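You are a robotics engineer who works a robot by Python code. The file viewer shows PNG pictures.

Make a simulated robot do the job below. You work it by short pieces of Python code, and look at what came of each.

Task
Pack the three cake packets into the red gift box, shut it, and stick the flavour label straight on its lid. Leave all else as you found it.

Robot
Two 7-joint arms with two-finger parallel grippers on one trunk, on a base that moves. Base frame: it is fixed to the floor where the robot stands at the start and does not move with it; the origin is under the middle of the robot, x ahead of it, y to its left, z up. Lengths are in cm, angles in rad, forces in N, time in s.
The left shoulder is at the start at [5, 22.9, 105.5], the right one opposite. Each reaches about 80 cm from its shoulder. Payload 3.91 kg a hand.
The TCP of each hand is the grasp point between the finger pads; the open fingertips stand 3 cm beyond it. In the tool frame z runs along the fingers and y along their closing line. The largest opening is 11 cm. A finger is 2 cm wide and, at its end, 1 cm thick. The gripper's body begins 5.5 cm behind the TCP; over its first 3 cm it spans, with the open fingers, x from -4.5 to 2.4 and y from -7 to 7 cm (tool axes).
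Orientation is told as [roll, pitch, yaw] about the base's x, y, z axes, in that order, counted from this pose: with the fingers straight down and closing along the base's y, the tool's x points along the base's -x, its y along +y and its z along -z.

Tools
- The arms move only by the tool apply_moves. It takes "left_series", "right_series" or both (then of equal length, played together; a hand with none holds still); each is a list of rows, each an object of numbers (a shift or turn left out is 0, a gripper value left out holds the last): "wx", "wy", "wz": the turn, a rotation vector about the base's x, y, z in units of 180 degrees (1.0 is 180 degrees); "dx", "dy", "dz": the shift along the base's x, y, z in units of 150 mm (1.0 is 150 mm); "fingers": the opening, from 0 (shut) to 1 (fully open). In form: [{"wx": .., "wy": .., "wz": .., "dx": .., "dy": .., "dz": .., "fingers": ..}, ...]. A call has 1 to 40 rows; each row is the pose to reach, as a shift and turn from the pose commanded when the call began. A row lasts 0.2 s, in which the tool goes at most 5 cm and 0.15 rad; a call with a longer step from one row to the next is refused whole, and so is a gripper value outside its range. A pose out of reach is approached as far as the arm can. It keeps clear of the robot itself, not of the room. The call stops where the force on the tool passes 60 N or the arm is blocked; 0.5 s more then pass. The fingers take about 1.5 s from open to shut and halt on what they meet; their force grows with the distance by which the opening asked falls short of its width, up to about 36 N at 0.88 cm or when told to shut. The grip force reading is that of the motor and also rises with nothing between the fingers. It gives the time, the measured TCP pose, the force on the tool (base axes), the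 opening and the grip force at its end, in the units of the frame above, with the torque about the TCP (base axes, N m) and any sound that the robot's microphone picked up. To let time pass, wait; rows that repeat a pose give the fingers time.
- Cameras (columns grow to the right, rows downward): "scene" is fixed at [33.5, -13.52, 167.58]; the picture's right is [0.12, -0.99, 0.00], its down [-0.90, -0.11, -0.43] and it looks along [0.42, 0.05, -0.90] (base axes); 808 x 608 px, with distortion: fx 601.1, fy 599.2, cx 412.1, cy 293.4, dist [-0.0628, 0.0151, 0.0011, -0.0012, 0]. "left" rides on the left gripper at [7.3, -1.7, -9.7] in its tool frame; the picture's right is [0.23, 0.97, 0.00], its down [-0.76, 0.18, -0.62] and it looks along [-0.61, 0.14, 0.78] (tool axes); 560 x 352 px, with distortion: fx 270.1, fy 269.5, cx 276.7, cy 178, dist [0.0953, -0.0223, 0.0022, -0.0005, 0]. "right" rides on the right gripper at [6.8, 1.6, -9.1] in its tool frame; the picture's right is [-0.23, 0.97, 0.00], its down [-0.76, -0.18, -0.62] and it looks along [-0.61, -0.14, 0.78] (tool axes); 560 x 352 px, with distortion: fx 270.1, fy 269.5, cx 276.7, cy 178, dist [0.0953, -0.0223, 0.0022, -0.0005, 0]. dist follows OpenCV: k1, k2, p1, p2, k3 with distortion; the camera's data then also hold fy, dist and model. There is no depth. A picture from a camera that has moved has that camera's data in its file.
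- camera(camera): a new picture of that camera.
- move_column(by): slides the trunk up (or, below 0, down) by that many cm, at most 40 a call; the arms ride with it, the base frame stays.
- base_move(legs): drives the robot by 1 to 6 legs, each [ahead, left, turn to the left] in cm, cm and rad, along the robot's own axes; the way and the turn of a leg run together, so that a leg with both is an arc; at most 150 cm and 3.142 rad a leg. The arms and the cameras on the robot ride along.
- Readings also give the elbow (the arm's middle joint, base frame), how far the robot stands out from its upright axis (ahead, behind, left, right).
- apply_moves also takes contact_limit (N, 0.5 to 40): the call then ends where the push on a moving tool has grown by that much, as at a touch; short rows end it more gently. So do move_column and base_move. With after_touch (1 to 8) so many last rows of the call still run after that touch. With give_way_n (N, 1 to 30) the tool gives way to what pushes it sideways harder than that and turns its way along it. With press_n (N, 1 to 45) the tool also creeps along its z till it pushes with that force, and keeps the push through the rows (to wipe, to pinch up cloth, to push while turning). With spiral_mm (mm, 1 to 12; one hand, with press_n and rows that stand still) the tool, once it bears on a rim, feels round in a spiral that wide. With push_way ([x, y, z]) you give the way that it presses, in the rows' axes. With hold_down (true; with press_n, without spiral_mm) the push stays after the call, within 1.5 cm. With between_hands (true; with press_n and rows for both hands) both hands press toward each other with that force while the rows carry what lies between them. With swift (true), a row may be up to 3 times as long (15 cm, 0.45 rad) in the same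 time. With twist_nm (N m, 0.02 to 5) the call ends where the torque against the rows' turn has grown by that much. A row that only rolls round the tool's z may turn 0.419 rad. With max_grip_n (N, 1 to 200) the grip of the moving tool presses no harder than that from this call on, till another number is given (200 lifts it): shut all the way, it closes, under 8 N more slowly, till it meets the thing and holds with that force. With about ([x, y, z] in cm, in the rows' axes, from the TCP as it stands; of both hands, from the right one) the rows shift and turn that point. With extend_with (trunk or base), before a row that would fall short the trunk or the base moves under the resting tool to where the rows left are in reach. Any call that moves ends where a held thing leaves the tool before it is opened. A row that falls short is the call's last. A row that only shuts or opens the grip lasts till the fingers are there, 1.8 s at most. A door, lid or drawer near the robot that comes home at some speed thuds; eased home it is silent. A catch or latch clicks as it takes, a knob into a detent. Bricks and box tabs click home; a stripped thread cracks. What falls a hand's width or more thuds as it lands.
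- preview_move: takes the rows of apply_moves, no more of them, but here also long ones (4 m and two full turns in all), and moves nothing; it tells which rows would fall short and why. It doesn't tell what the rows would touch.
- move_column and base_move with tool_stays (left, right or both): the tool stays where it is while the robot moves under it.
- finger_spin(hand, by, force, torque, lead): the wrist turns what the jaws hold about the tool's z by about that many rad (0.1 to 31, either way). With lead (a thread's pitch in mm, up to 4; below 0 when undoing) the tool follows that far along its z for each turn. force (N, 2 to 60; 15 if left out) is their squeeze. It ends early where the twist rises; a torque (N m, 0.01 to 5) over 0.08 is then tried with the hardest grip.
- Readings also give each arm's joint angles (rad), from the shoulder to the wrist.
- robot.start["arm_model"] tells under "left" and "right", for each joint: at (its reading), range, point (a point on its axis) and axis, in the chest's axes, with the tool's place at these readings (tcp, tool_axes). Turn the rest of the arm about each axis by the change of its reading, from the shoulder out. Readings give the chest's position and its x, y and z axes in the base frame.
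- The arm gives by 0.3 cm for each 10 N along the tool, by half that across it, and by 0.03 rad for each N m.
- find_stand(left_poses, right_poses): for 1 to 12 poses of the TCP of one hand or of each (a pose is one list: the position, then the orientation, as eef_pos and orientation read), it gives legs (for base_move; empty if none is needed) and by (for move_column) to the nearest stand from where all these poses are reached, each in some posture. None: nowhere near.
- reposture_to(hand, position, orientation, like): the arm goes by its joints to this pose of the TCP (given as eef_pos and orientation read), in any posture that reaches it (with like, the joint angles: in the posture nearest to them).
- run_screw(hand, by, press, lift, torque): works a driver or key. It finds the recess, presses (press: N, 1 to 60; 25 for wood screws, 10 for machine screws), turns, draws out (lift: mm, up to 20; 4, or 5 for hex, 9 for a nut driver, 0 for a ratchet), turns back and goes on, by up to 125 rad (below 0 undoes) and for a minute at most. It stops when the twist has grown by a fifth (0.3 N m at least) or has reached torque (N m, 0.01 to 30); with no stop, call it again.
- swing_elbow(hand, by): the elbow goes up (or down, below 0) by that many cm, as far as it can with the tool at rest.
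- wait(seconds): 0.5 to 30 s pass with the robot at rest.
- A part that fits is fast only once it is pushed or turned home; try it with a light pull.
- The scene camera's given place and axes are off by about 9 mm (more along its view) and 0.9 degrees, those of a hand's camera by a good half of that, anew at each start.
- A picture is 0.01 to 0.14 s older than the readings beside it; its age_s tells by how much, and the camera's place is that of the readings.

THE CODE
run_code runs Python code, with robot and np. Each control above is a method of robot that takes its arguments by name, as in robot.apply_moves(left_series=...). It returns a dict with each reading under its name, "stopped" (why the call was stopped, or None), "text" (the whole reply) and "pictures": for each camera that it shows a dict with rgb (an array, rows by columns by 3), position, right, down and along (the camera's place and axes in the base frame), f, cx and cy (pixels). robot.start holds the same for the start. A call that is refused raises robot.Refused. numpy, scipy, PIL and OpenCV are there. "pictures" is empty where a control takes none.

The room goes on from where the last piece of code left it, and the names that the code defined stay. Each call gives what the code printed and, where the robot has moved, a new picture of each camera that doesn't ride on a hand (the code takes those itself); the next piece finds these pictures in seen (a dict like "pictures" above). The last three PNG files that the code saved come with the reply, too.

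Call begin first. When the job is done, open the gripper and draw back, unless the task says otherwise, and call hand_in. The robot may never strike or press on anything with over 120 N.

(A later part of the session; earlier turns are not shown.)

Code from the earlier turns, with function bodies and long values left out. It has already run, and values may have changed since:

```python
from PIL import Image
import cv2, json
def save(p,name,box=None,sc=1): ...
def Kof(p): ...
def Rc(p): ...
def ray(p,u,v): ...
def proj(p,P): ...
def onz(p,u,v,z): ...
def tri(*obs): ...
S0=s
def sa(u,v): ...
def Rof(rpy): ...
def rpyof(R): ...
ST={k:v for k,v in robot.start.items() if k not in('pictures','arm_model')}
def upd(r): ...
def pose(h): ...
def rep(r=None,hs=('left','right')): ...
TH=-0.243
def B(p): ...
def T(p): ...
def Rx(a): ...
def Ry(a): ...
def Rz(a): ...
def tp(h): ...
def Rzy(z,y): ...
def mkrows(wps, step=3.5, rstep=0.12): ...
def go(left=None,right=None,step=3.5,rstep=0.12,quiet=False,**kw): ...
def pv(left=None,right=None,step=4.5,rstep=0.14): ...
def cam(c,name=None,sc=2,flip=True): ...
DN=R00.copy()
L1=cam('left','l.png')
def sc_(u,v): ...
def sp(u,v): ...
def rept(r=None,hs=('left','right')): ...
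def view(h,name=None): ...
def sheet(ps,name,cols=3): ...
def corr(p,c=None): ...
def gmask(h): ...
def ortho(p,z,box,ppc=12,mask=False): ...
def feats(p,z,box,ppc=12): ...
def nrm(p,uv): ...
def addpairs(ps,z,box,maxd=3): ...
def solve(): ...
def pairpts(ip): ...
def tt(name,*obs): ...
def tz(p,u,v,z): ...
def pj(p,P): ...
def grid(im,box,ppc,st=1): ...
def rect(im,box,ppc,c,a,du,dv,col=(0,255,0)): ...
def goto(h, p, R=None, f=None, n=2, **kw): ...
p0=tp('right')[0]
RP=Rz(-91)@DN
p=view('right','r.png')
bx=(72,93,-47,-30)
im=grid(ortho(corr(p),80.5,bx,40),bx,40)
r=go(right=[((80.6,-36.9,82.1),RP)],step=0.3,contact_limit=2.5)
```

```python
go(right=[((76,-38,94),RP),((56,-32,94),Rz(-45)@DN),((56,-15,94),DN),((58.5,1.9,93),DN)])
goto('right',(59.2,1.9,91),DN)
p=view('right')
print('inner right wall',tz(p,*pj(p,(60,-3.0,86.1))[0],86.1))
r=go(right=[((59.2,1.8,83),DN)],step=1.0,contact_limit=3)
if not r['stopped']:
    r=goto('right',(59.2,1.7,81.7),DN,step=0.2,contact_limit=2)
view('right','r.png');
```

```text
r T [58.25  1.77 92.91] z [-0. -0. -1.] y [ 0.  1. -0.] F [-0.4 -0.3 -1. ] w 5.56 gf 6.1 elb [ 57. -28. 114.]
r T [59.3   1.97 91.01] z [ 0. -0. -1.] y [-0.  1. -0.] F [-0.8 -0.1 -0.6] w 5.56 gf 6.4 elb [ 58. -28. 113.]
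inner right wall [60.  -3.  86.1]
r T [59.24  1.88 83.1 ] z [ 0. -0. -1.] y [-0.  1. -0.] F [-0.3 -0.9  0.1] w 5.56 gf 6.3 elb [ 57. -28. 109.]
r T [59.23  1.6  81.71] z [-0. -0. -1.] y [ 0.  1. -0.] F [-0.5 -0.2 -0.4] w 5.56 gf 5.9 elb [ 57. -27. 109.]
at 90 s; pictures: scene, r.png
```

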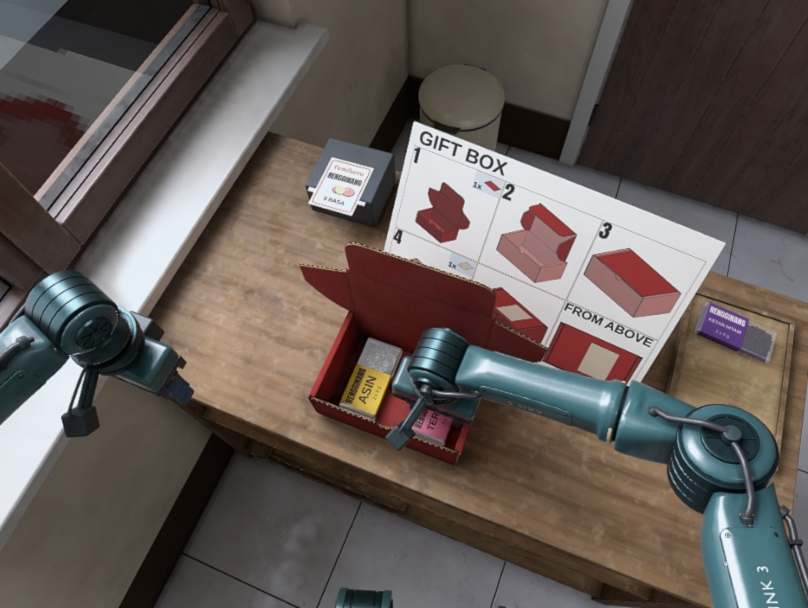

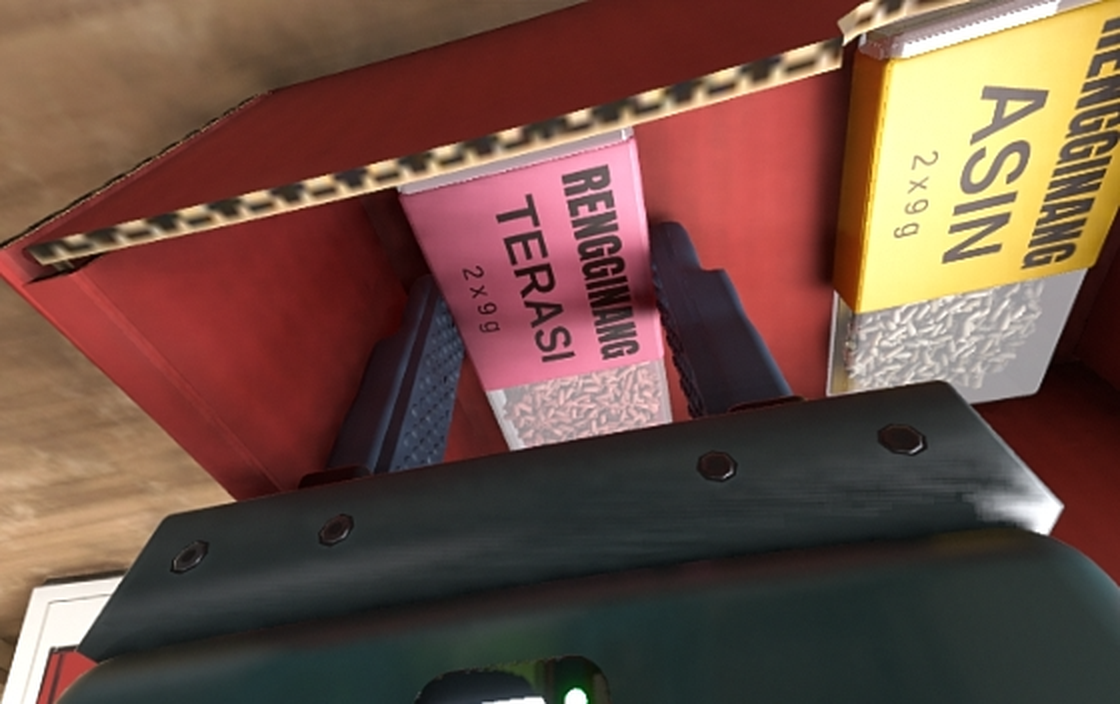

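```python
go(right=[(None,None,6.1)])
p0=tp('right')[0]
go(right=[(p0+[0,0.1,3.5],DN),((59.5,4,85.5),DN)],step=1.5,max_grip_n=200)
go(right=[(None,None,2.2)])
goto('right',(60.1,7.0,85),DN)
r=goto('right',(60.1,7.0,82.0),DN,step=0.5,contact_limit=3)
view('right','a.png')
for w in (3.0,3.5,4.0): go(right=[(None,None,w)],quiet=True)
rept(None,['right'])
go(right=[(None,None,3.0)],quiet=True)
go(right=[((59.8,7,86),DN),((58,7,93),DN,6.2)],step=2)
p=view('right','r.png')
bx=(50,70,-7,21)
im=grid(ortho(corr(p),80.1,bx,35),bx,35);rect(im,bx,35,(60.3,7.0),0,11.2,5.55)
Image.fromarray(im).save('c.png')
```

```text
r T [59.23  1.6  81.71] z [-0. -0. -1.] y [ 0.01  1.   -0.  ] F [0.3 0.3 1.4] w 6.14 gf 0.1 elb [ 57. -27. 109.]
r T [59.47  3.9  85.52] z [ 0. -0. -1.] y [-0.  1. -0.] F [-0.1 -0.  -0.3] w 6.14 gf 0.1 elb [ 56. -25. 111.]
r T [59.45  3.91 85.51] z [ 0.01  0.   -1.  ] y [-0.  1.  0.] F [ 0.2 -0.6  0.1] w 2.15 gf 0.0 elb [ 56. -25. 110.]
r T [60.17  7.01 85.1 ] z [ 0.  0. -1.] y [0. 1. 0.] F [ 0.8  0.3 -0.5] w 2.15 gf 0.0 elb [ 55. -22. 110.]
r T [60.08  6.9  82.05] z [ 0.  0. -1.] y [0. 1. 0.] F [ 0.1 -0.8  0.9] w 2.15 gf 0.2 elb [ 54. -22. 109.]
r T [60.07  6.92 82.06] z [ 0. -0. -1.] y [ 0.  1. -0.] F [ 0.4 -0.7 -1.2] w 4.07 gf 0.0 elb [ 54. -21. 109.]
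r T [57.88  7.15 93.06] z [ 0.01  0.   -1.  ] y [0. 1. 0.] F [0.6 0.1 0.5] w 6.23 gf 0.0 elb [ 56. -23. 114.]
at 102 s; pictures: scene, a.png, r.png, c.png
```

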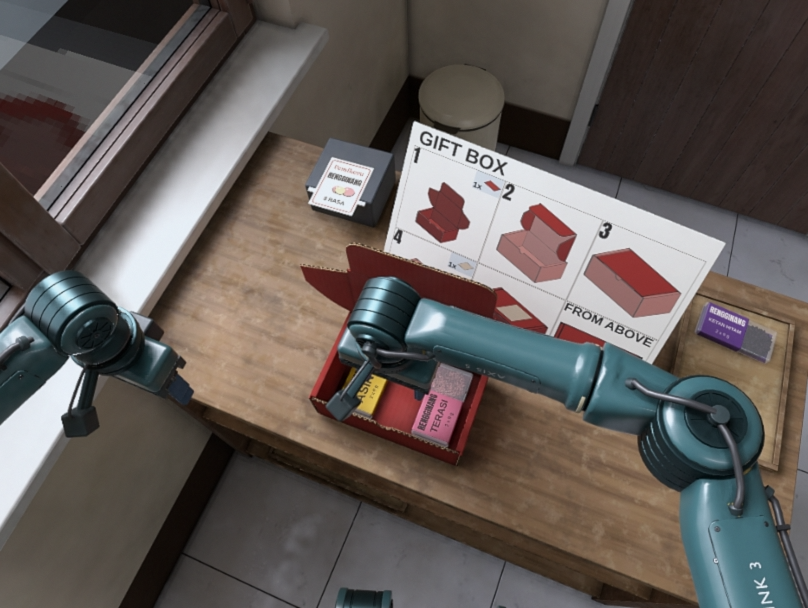

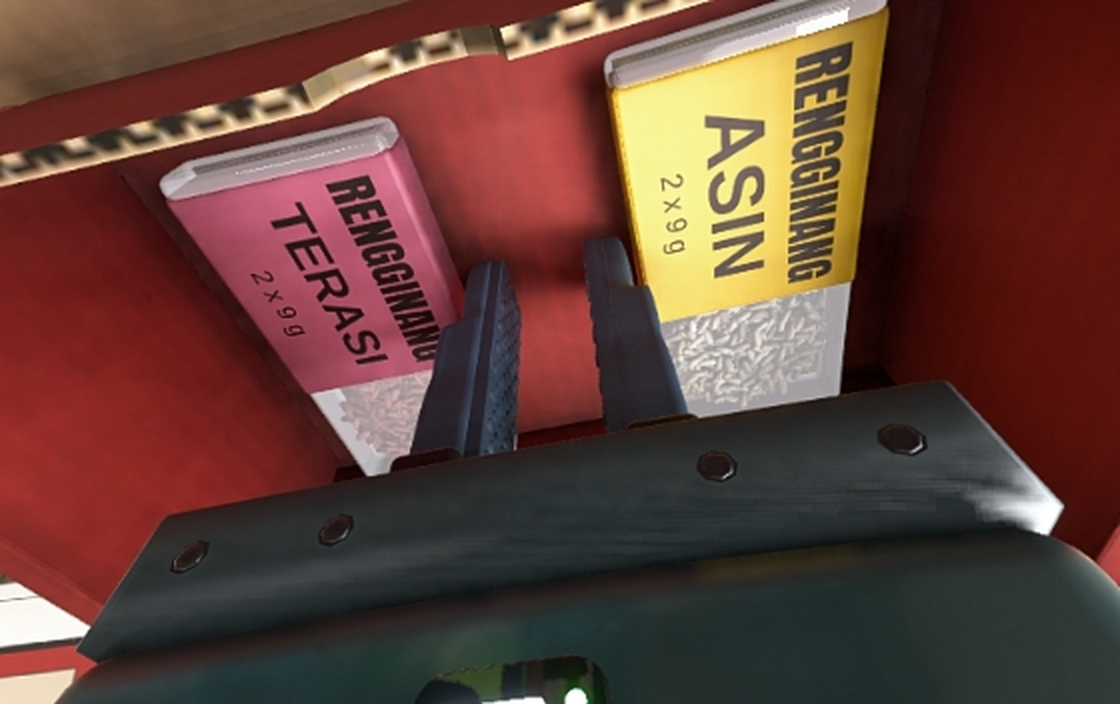

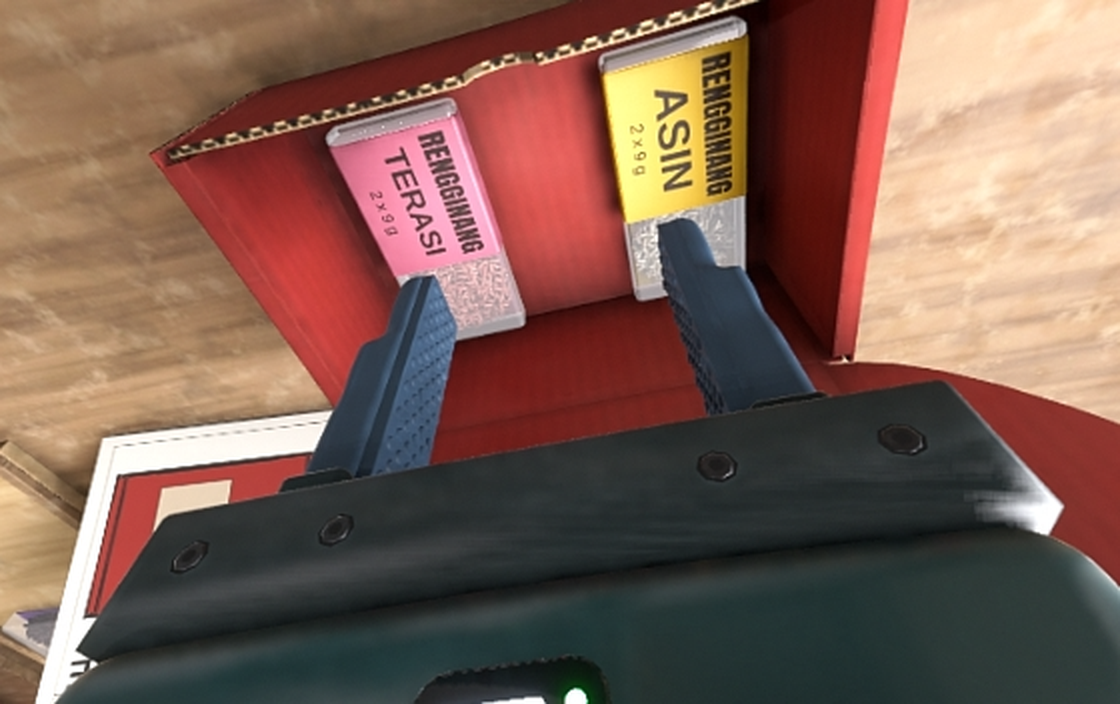

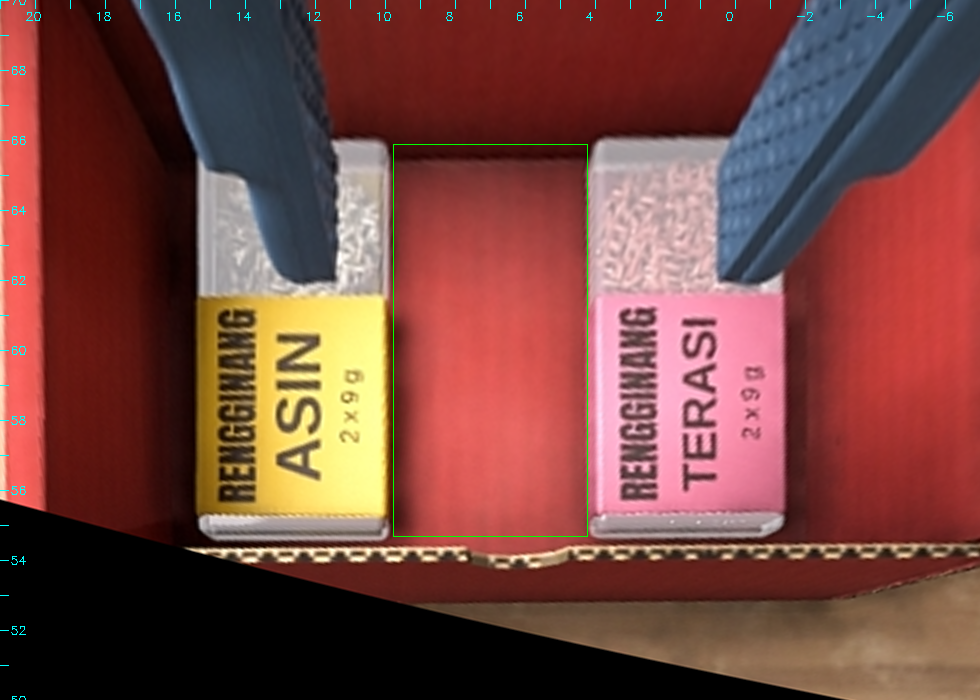

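```python
go(right=[((59.8,7,87),DN,2.5),((60.1,7,85),DN)],quiet=True)
goto('right',(60.1,7.0,82.0),DN,step=0.5,contact_limit=3)
for w in (3.6,4.1,4.5): go(right=[(None,None,w)],quiet=True)
rept(None,['right'])
go(right=[(None,None,3.0)],quiet=True)
go(right=[((59.8,7,86),DN),((58,7,93),DN,6.3)],step=2)
p=view('right')
im=grid(ortho(corr(p),80.1,bx,35),bx,35);rect(im,bx,35,(60.3,7.0),0,11.2,5.55)
Image.fromarray(im).save('c.png')
RV_=Rz(-96)@DN
go(right=[((56,-15,94),DN),((56,-32,94),Rz(-45)@DN),((72,-38,93),RV_)])
pv(right=[((87.4,-36.6,88),RV_),((87.4,-36.6,82.3),RV_)])
```

```text
r T [60.08  6.99 82.02] z [ 0.   -0.01 -1.  ] y [ 0.    1.   -0.01] F [-0.6  0.  -0.2] w 2.45 gf 0.0 elb [ 54. -21. 109.]
r T [60.08  6.99 82.01] z [ 0.   -0.01 -1.  ] y [ 0.    1.   -0.01] F [-0.3  0.4  0.4] w 4.46 gf 0.1 elb [ 54. -21. 109.]
r T [57.97  6.81 92.92] z [ 0.  0. -1.] y [-0.  1. -0.] F [-0.2  1.1  0.8] w 6.24 gf 0.1 elb [ 56. -23. 115.]
r T [ 72.09 -37.96  92.94] z [ 0.  0. -1.] y [ 0.99 -0.1   0.  ] F [-1.2  0.2  0. ] w 6.24 gf 0.0 elb [ 49. -57. 115.]
right hand would fall short: row 6 (row 6: the arm is stretched; short by 2.5 cm and 0.0 rad; the last pose is in reach with the trunk moved by -5.0 cm; with extend_with the robot looks for a place from which the rows are in reach)
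at 114 s; pictures: scene, c.png
```

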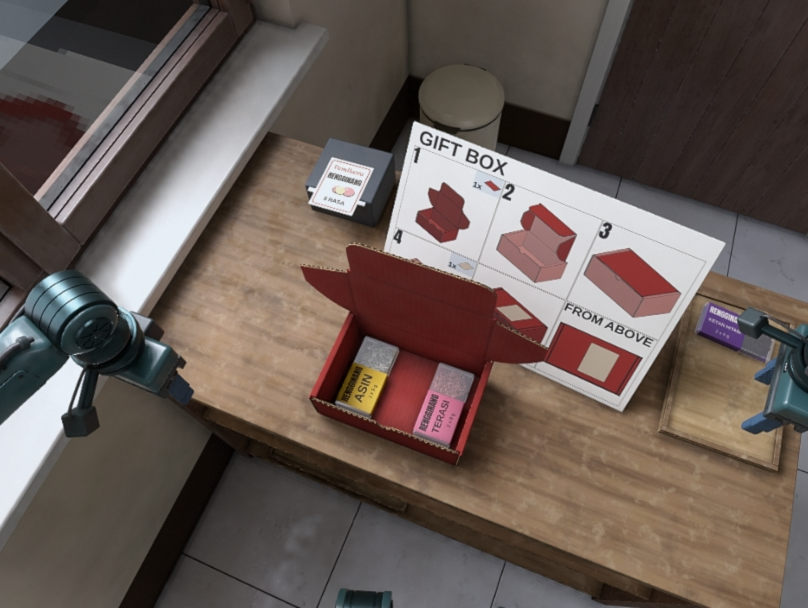

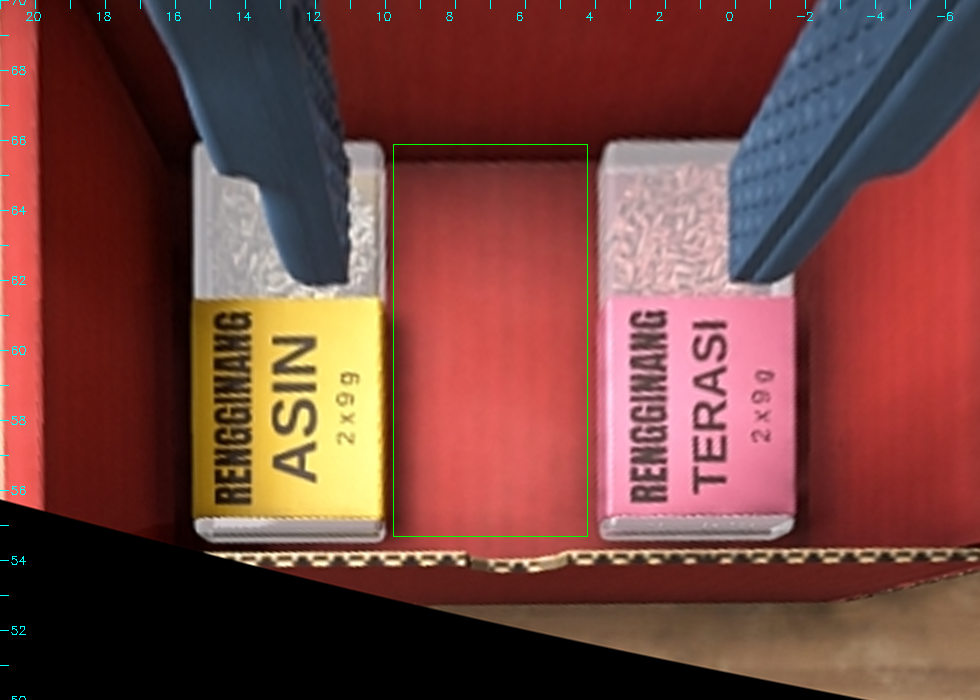

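```python
r=upd(robot.base_move(legs=[[0,0,0.16]],tool_stays='right'));rept(r)
r=upd(robot.move_column(by=-4,tool_stays='right'));rept(r)
print(ST['robot x, y, heading'],ST['chest position'])
r=pv(right=[((87.4,-36.6,88),RV_),((87.4,-36.6,82.3),RV_)])
if 'every row' in r['text']:
    go(right=[((87.4,-36.6,88),RV_)]);goto('right',(87.4,-36.6,85),RV_)
    p=view('right','r.png')
    bx=(78,95,-47,-30)
    im=grid(ortho(corr(p),80.4,bx,40),bx,40)
    for sg in(1,-1): rect(im,bx,40,np.array([87.4,-36.6])+sg*3.6*RV_[:2,1],-6,0.96,2)
    Image.fromarray(im).save('c.png')
```

```text
l T [37.99 36.98 97.91] z [-0.  0. -1.] y [-0.16  0.99  0.  ] F [-0.1 -0.9  0. ] w 6.04 gf 0.1 elb [  8.  39. 116.]
r T [ 72.14 -37.87  93.07] z [ 0.    0.01 -1.  ] y [ 0.99 -0.11  0.  ] F [0.4 0.4 0.2] w 6.24 gf 0.0 elb [ 50. -58. 116.]
l T [38.04 36.89 93.73] z [-0.  0. -1.] y [-0.16  0.99  0.  ] F [ 0.2  0.5 -0.2] w 6.04 gf 0.0 elb [  8.  39. 111.]
r T [ 72.13 -37.91  93.11] z [ 0.    0.01 -1.  ] y [ 0.99 -0.1   0.  ] F [ 0.4  0.8 -0.4] w 6.24 gf 0.0 elb [ 49. -58. 113.]
[13.5, -17.54, 0.158] [13.33, -17.82, 113.57]
every row is in reach
r T [ 87.32 -36.64  87.96] z [-0.  0. -1.] y [ 0.99 -0.11 -0.  ] F [0.6 0.5 0. ] w 6.24 gf 0.1 elb [ 59. -46. 110.]
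r T [ 87.26 -36.71  85.01] z [-0. -0. -1.] y [ 0.99 -0.11  0.  ] F [ 0.3  0.5 -0.2] w 6.24 gf 0.1 elb [ 59. -46. 109.]
at 120 s; pictures: scene, r.png, c.png
```

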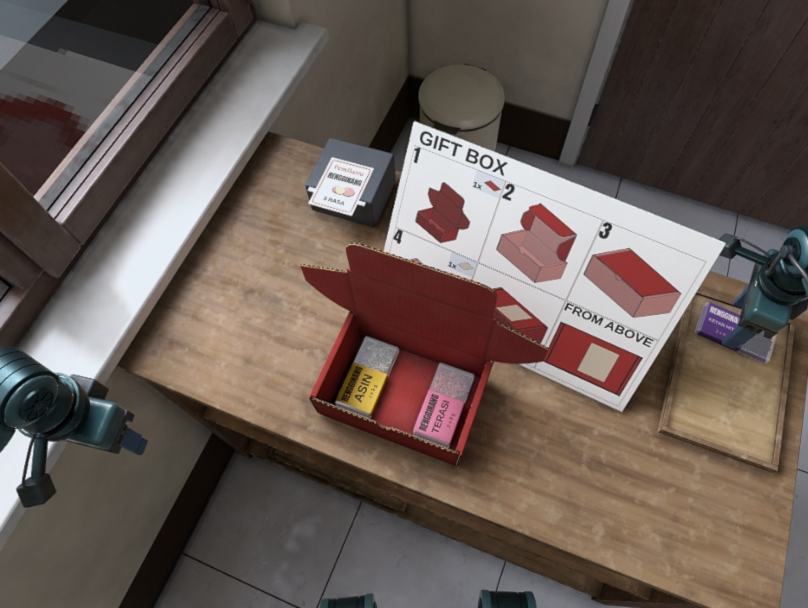

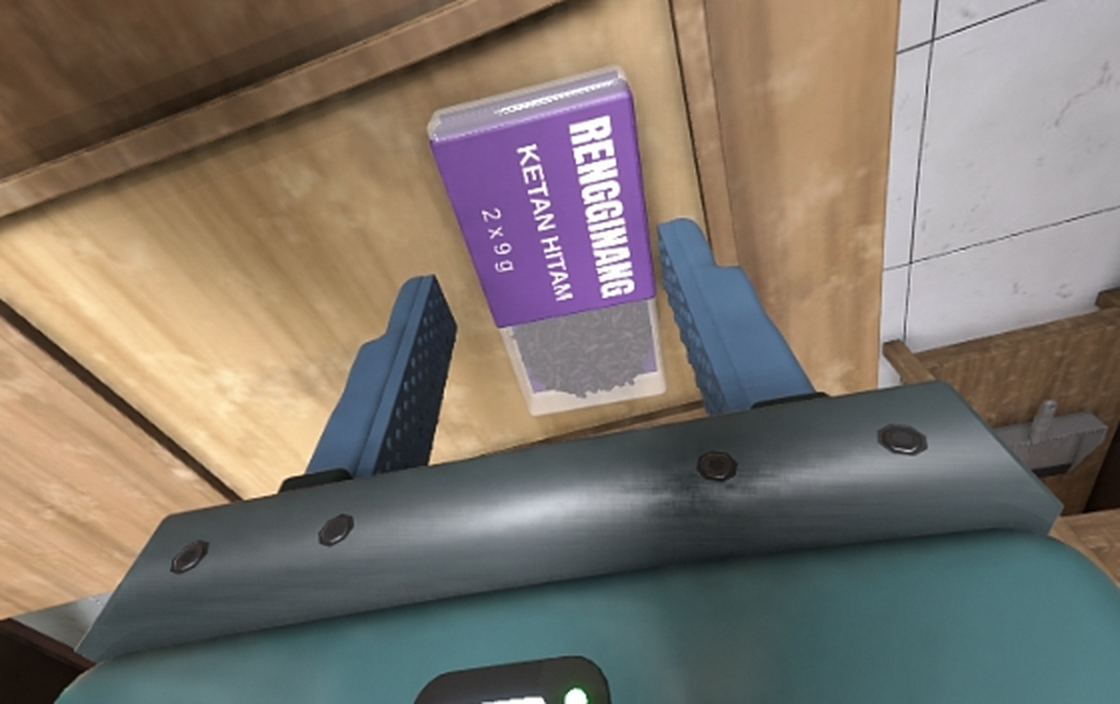

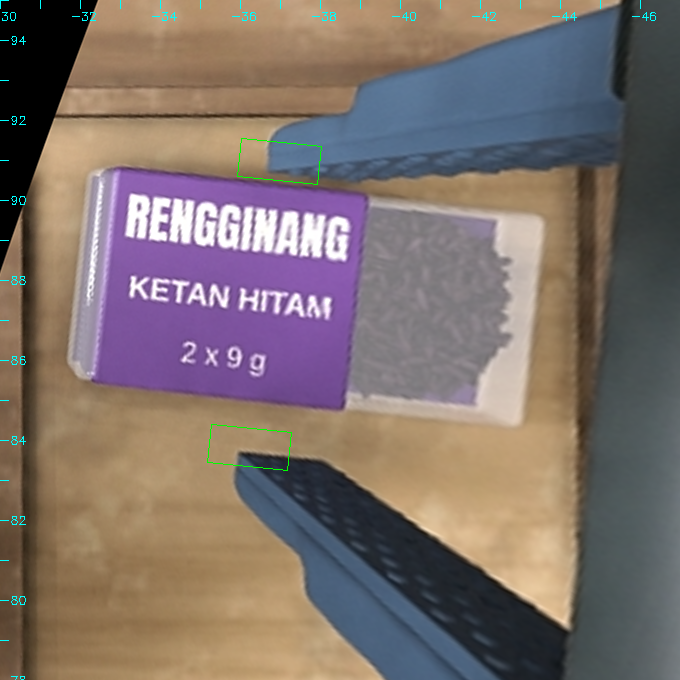

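```python
goto('right',(87.68,-36.9,84.2),RV_)
r=goto('right',(87.68,-36.9,82.5),RV_,step=0.3,contact_limit=2.5)
go(right=[(None,None,0)],max_grip_n=5)
go(right=[((87.3,-36.9,86),RV_)],step=1.5)
view('right','a.png')
if ST['right_grip_width']>5:
    go(right=[((78,-38,93),RV_),((58,-32,94),Rz(-45)@DN),((57,-15,94),DN),((58.5,6.9,93),DN)],step=3)
    r=goto('right',(59.5,6.9,87),DN,step=2)
    p=view('right','r.png')
```

```text
r T [ 87.67 -37.12  84.1 ] z [ 0.01  0.   -1.  ] y [ 0.99 -0.1   0.01] F [ 0.2 -0.   0.1] w 6.24 gf 0.0 elb [ 59. -45. 108.]
r T [ 87.68 -36.74  82.64] z [ 0. -0. -1.] y [ 0.99 -0.11  0.  ] F [ 0.2  0.7 -0.6] w 6.24 gf 0.0 elb [ 59. -44. 108.]
r T [ 87.68 -36.75  82.64] z [ 0. -0. -1.] y [ 0.99 -0.11  0.  ] F [ 0.5 -0.8  0.5] w 5.58 gf 4.7 elb [ 59. -44. 108.]
r T [ 87.33 -36.88  85.9 ] z [-0.  0. -1.] y [ 0.99 -0.11 -0.  ] F [ 0.8 -0.6  0.6] w 5.56 gf 4.6 elb [ 59. -46. 109.]
r T [58.36  6.8  93.11] z [ 0.01 -0.   -1.  ] y [0. 1. 0.] F [ 0.3 -0.2 -0.3] w 5.56 gf 4.4 elb [ 60. -23. 112.]
r T [59.62  6.81 86.97] z [ 0.    0.01 -1.  ] y [0.   1.   0.01] F [ 0.3 -0.  -0.2] w 5.56 gf 4.4 elb [ 60. -23. 108.]
at 137 s; pictures: scene, a.png, r.png
```

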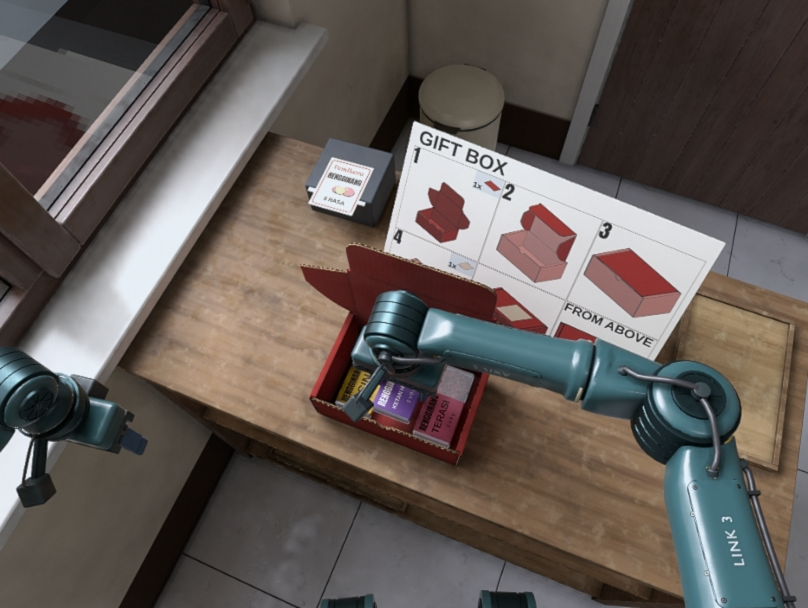

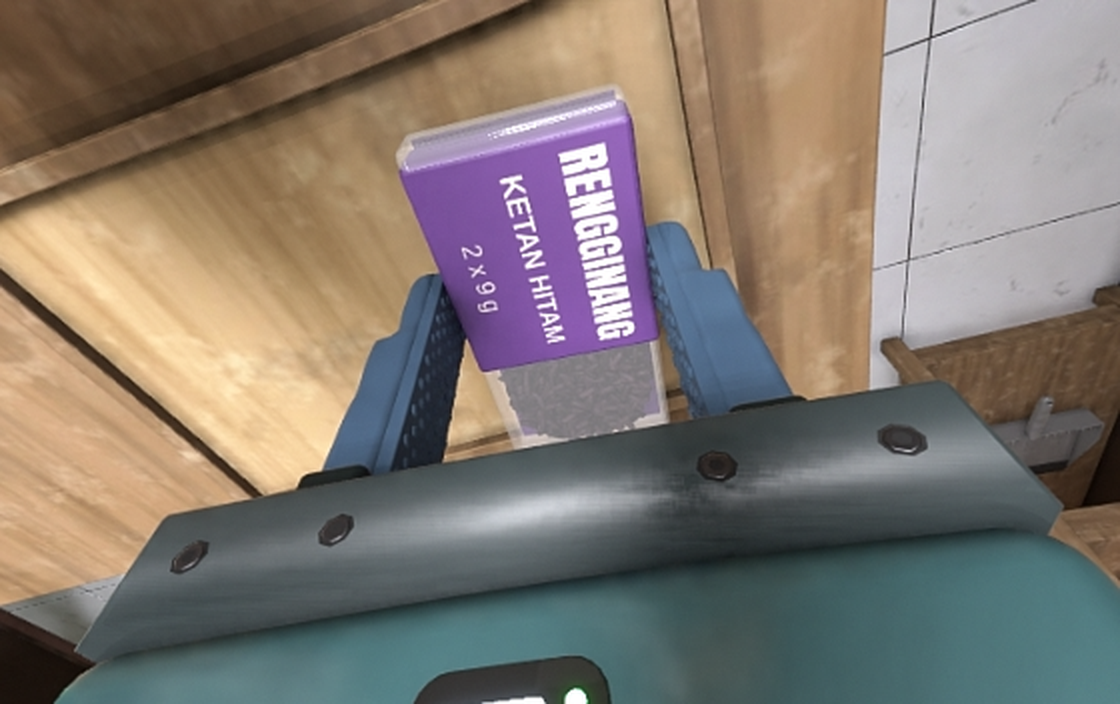

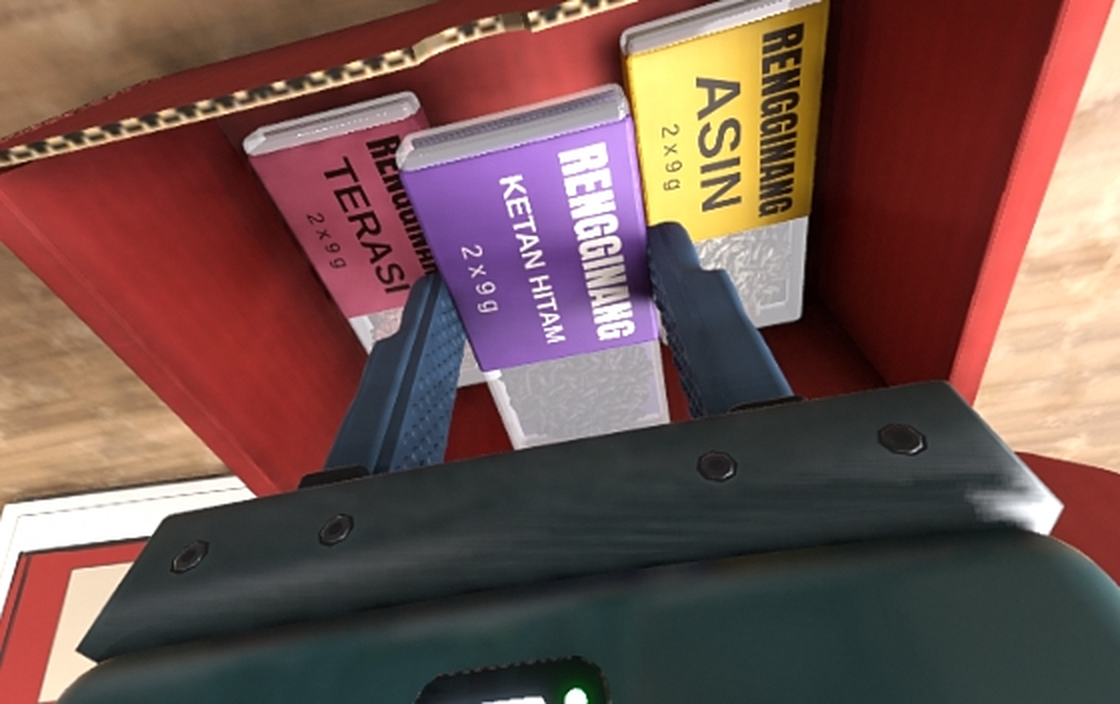

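```python
print('lane',tz(p,418/2,110/2,80.1),tz(p,627/2,55/2,80.1),'packet',tz(p,404/2,172/2,84.7),tz(p,630/2,115/2,84.7))
a=(tz(p,418/2,110/2,80.1)+tz(p,627/2,55/2,80.1))/2;b=(tz(p,404/2,172/2,84.7)+tz(p,630/2,115/2,84.7))/2
print(a-b)
p0=tp('right')[0]; vt=p0[1]+np.clip((a-b)[1],-.3,.3)
r=goto('right',(59.6,vt,84.8),DN,step=0.5,contact_limit=2)
r=go(right=[((59.6,vt,83.3),DN)],step=0.2,contact_limit=2)
p=view('right','r.png')
```

```text
lane [55.08  3.96 80.1 ] [55.11 10.14 80.1 ] packet [55.25  4.3  84.7 ] [55.25  9.58 84.7 ]
[-0.16  0.11 -4.6 ]
r T [59.62  6.92 84.87] z [ 0.  0. -1.] y [0. 1. 0.] F [-0.2 -0.3 -0.2] w 5.56 gf 4.6 elb [ 59. -23. 108.]
r T [59.51  6.77 83.18] z [-0.01  0.   -1.  ] y [0. 1. 0.] F [-0.1 -0.3  0. ] w 5.56 gf 4.3 elb [ 59. -23. 107.]
at 141 s; pictures: scene, r.png
```

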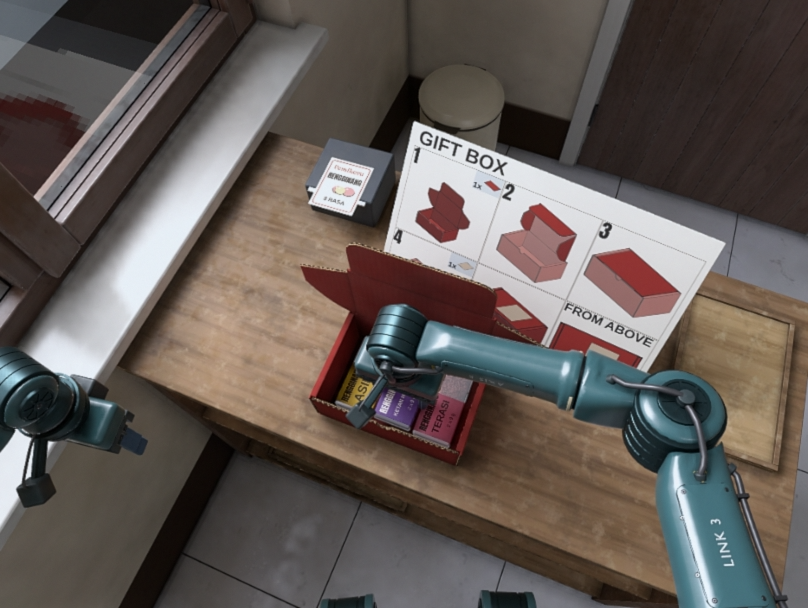

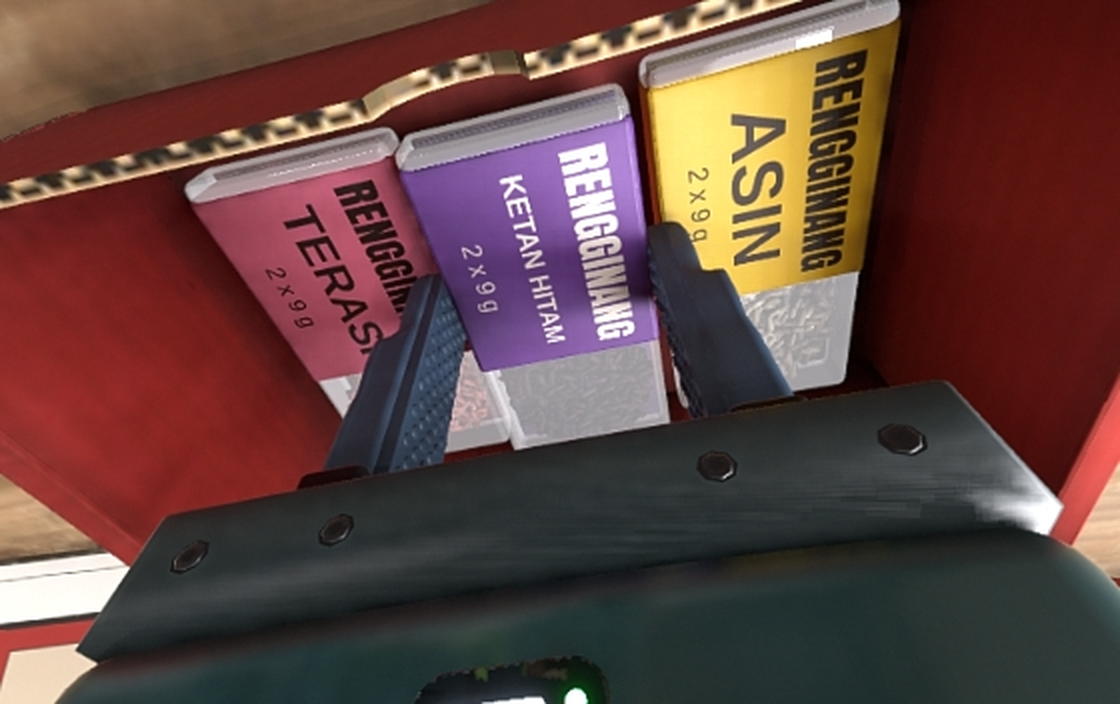

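```python
go(right=[(None,None,6.3)])
go(right=[((59.3,6.8,87),DN),((57.5,7,94),DN)],step=2,max_grip_n=200)
go(right=[(None,None,11)],quiet=True)
p=view('right','r.png')
bx=(50,70,-7,21)
im=grid(ortho(corr(p),80.1,bx,35),bx,35)
Image.fromarray(im).save('c.png')
go(right=[((52,-12,98),DN),((50,-28,100),DN)])
```

```text
r T [59.5   6.77 83.16] z [-0.01  0.   -1.  ] y [0. 1. 0.] F [ 0.9 -0.1 -1.4] w 6.29 gf 0.0 elb [ 59. -23. 107.]
r T [57.61  7.02 93.89] z [-0.   -0.01 -1.  ] y [ 0.    1.   -0.01] F [-0.8 -1.  -0.2] w 6.29 gf 0.0 elb [ 60. -22. 112.]
r T [ 50.59 -22.74  99.53] z [ 0.  0. -1.] y [-0.  1.  0.] F [-0.1 -0.4 -0.5] w 10.98 gf 0.0 elb [ 55. -52. 114.]
  !! right hand out of reach, approached as far as the arm can: row 10 (row 10: joint 4 at its end (1 is at the shoulder); short by 2.0 cm and 0.0 rad)
at 148 s; pictures: scene, r.png, c.png
```

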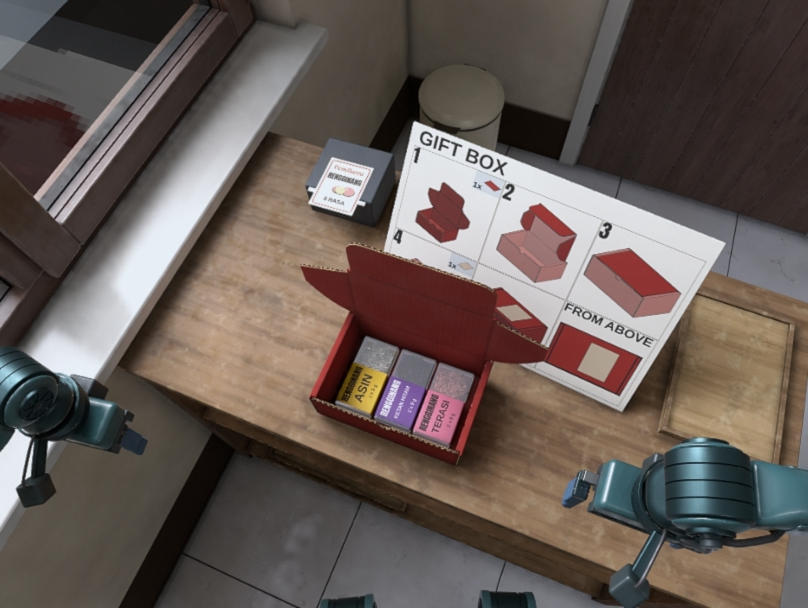

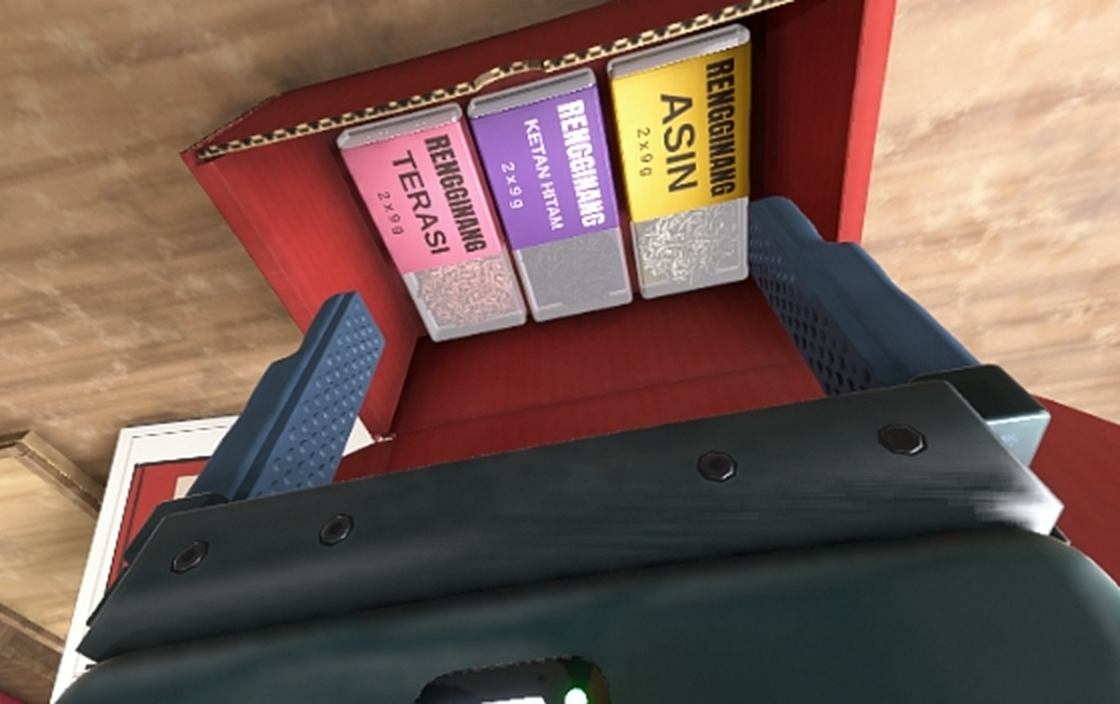

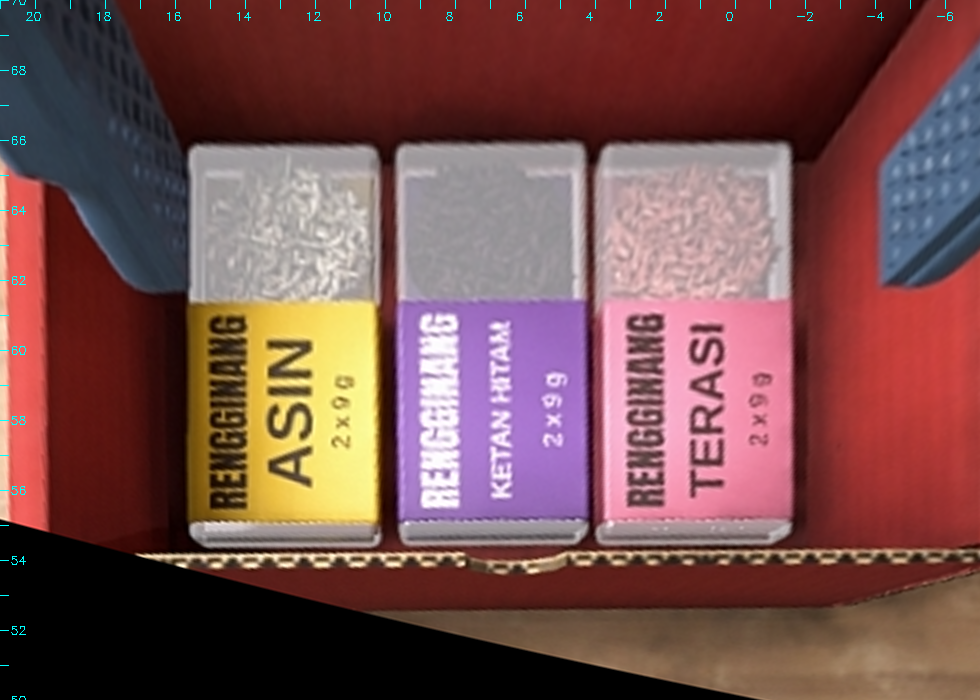

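```python
tt('sill corner',(S0,327,31),(L1,648/2,450/2))
tt('sill/frame',(S0,255,22),(L1,727/2,468/2))
tt('sheet TL',(S0,*sa(349,55)),(L1,487/2,484/2))
S1=seen['scene'];S1['cam']='scene'
print('sheet BR',tz(S0,*sa(890,810),78),'sheet TR', tz(S0,*sa(1158,374),103))
def planeimg(p,o,ex,ey,box,ppc):
    x0,x1,y0,y1=box
    xx,yy=np.meshgrid(np.arange(x0,x1,1/ppc),np.arange(y1,y0,-1/ppc))
    P=np.array(o)+xx.reshape(-1,1)*np.array(ex)+yy.reshape(-1,1)*np.array(ey)
    uv=pj(p,P).reshape(xx.shape+(2,)).astype(np.float32)
    im=cv2.remap(p['rgb'],uv[...,0],uv[...,1],cv2.INTER_CUBIC)
    for x in range(int(np.ceil(x0)),int(x1)+1):
        X=int((x-x0)*ppc);cv2.line(im,(X,0),(X,8),(0,255,255),1)
        if x%2==0: cv2.putText(im,str(x),(X-8,20),0,0.4,(0,255,255),1)
    for y in range(int(np.ceil(y0)),int(y1)+1):
        Y=int((y1-y)*ppc);cv2.line(im,(0,Y),(8,Y),(0,255,255),1)
        if y%2==0: cv2.putText(im,str(y),(10,Y+4),0,0.4,(0,255,255),1)
    return im
ims=[planeimg(q,(66.45,7.1,86.0),(0,-1,0),(0.035,0,1),(-19,19,-3,23),20) for q in (L1,S0)]
Image.fromarray(np.clip(np.hstack(ims)*1.4,0,255).astype(np.uint8)).save('c.png')
```

```text
sill corner [123.74  48.73  82.07] [0.22, 0.22]
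sill/frame [119.54  62.28  83.78] [0.04, 0.04]
sheet TL [ 90.87  16.6  101.49] [0.19, 0.19]
sheet BR [ 69.28 -24.39  78.  ] sheet TR [ 84.99 -26.22 103.  ]
at 148 s; pictures: c.png
```

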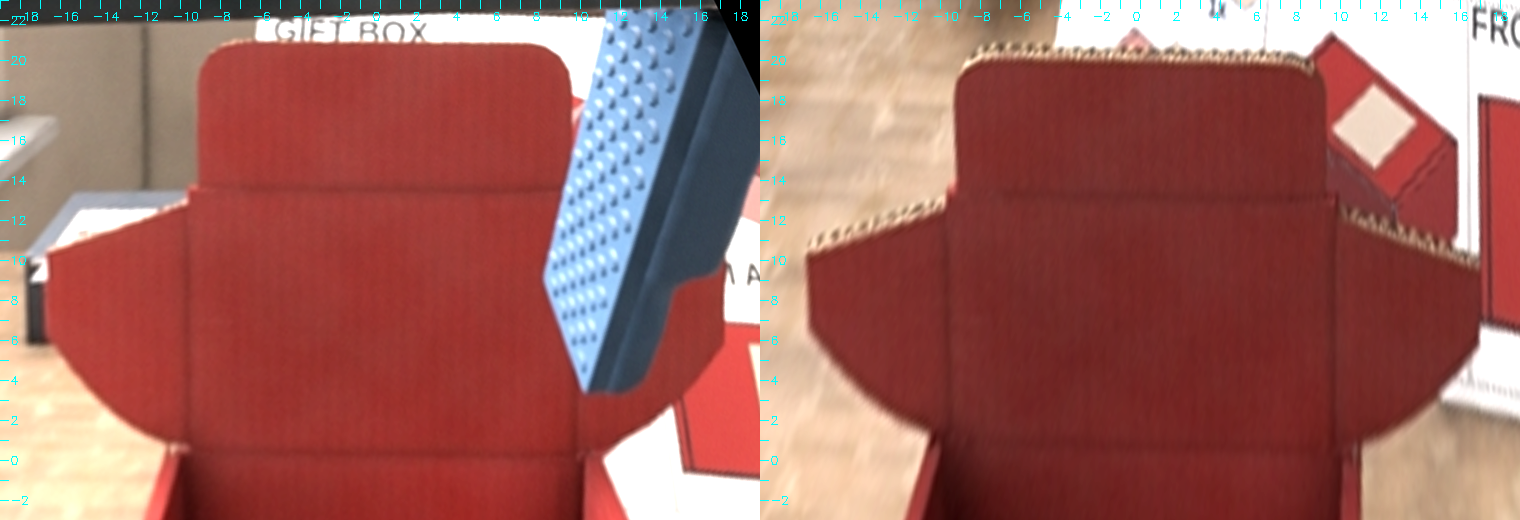

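```python
def basepos():
    x,y,h=ST['robot x, y, heading']; return T([x,y,0])[:2],h-TH
def base_to(u,v,hd=0,**kw):
    x,y,h=ST['robot x, y, heading']; d=B([u,v,0])[:2]-[x,y]
    c,s_=np.cos(h),np.sin(h); legs=[]
    if np.linalg.norm(d)>0.3: legs.append([float(c*d[0]+s_*d[1]),float(-s_*d[0]+c*d[1]),0])
    if abs(hd+TH-h)>0.01: legs.append([0,0,float(hd+TH-h)])
    r=upd(robot.base_move(legs=legs,**kw)); rept(r); print('base',basepos()); return r
go(right=[((56,-27,112),DN)],left=[((42,30,112),DN)])
r=upd(robot.base_move(legs=[[-7,0,0],[0,0,-0.4]]));rept(r);print(basepos())
```

```text
l T [ 41.79  30.08 111.99] z [-0. -0. -1.] y [ 0.  1. -0.] F [ 0.1 -1.1  0.6] w 6.04 gf 0.1 elb [ 17.  40. 118.]
r T [ 56.13 -27.1  112.16] z [ 0.  0. -1.] y [0. 1. 0.] F [-1.2  0.4  0.5] w 10.98 gf 0.1 elb [ 54. -54. 118.]
l T [ 50.42  14.64 112.08] z [ 0. -0. -1.] y [ 0.38  0.92 -0.  ] F [ 0.2  0.3 -0.1] w 6.04 gf 0.1 elb [ 31.  33. 118.]
r T [ 41.67 -43.62 111.99] z [ 0.  0. -1.] y [0.38 0.92 0.  ] F [ 1.   0.1 -0.6] w 10.98 gf 0.0 elb [ 29. -68. 118.]
(array([ 10.95, -17.05]), 0.006000000000000005)
at 152 s; pictures: scene
```

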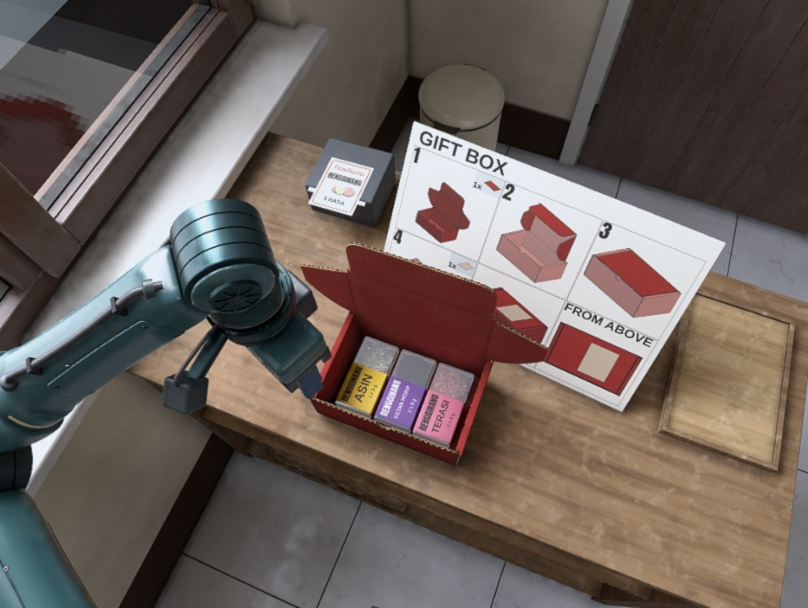

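```python
Rl=Rzy((0.25,0.6,-0.75),(-0.9,0.4,0))
r=pv(left=[((48,20,112),Rl)])
go(left=[((48,20,112),Rl)])
W1=view('left','l.png')
```

```text
every row is in reach
l T [ 47.99  19.93 111.96] z [ 0.26  0.61 -0.75] y [-0.92  0.4   0.01] F [0.2 1.  0.1] w 6.04 gf 0.0 elb [ 27.  33. 124.]
at 155 s; pictures: scene, l.png
```

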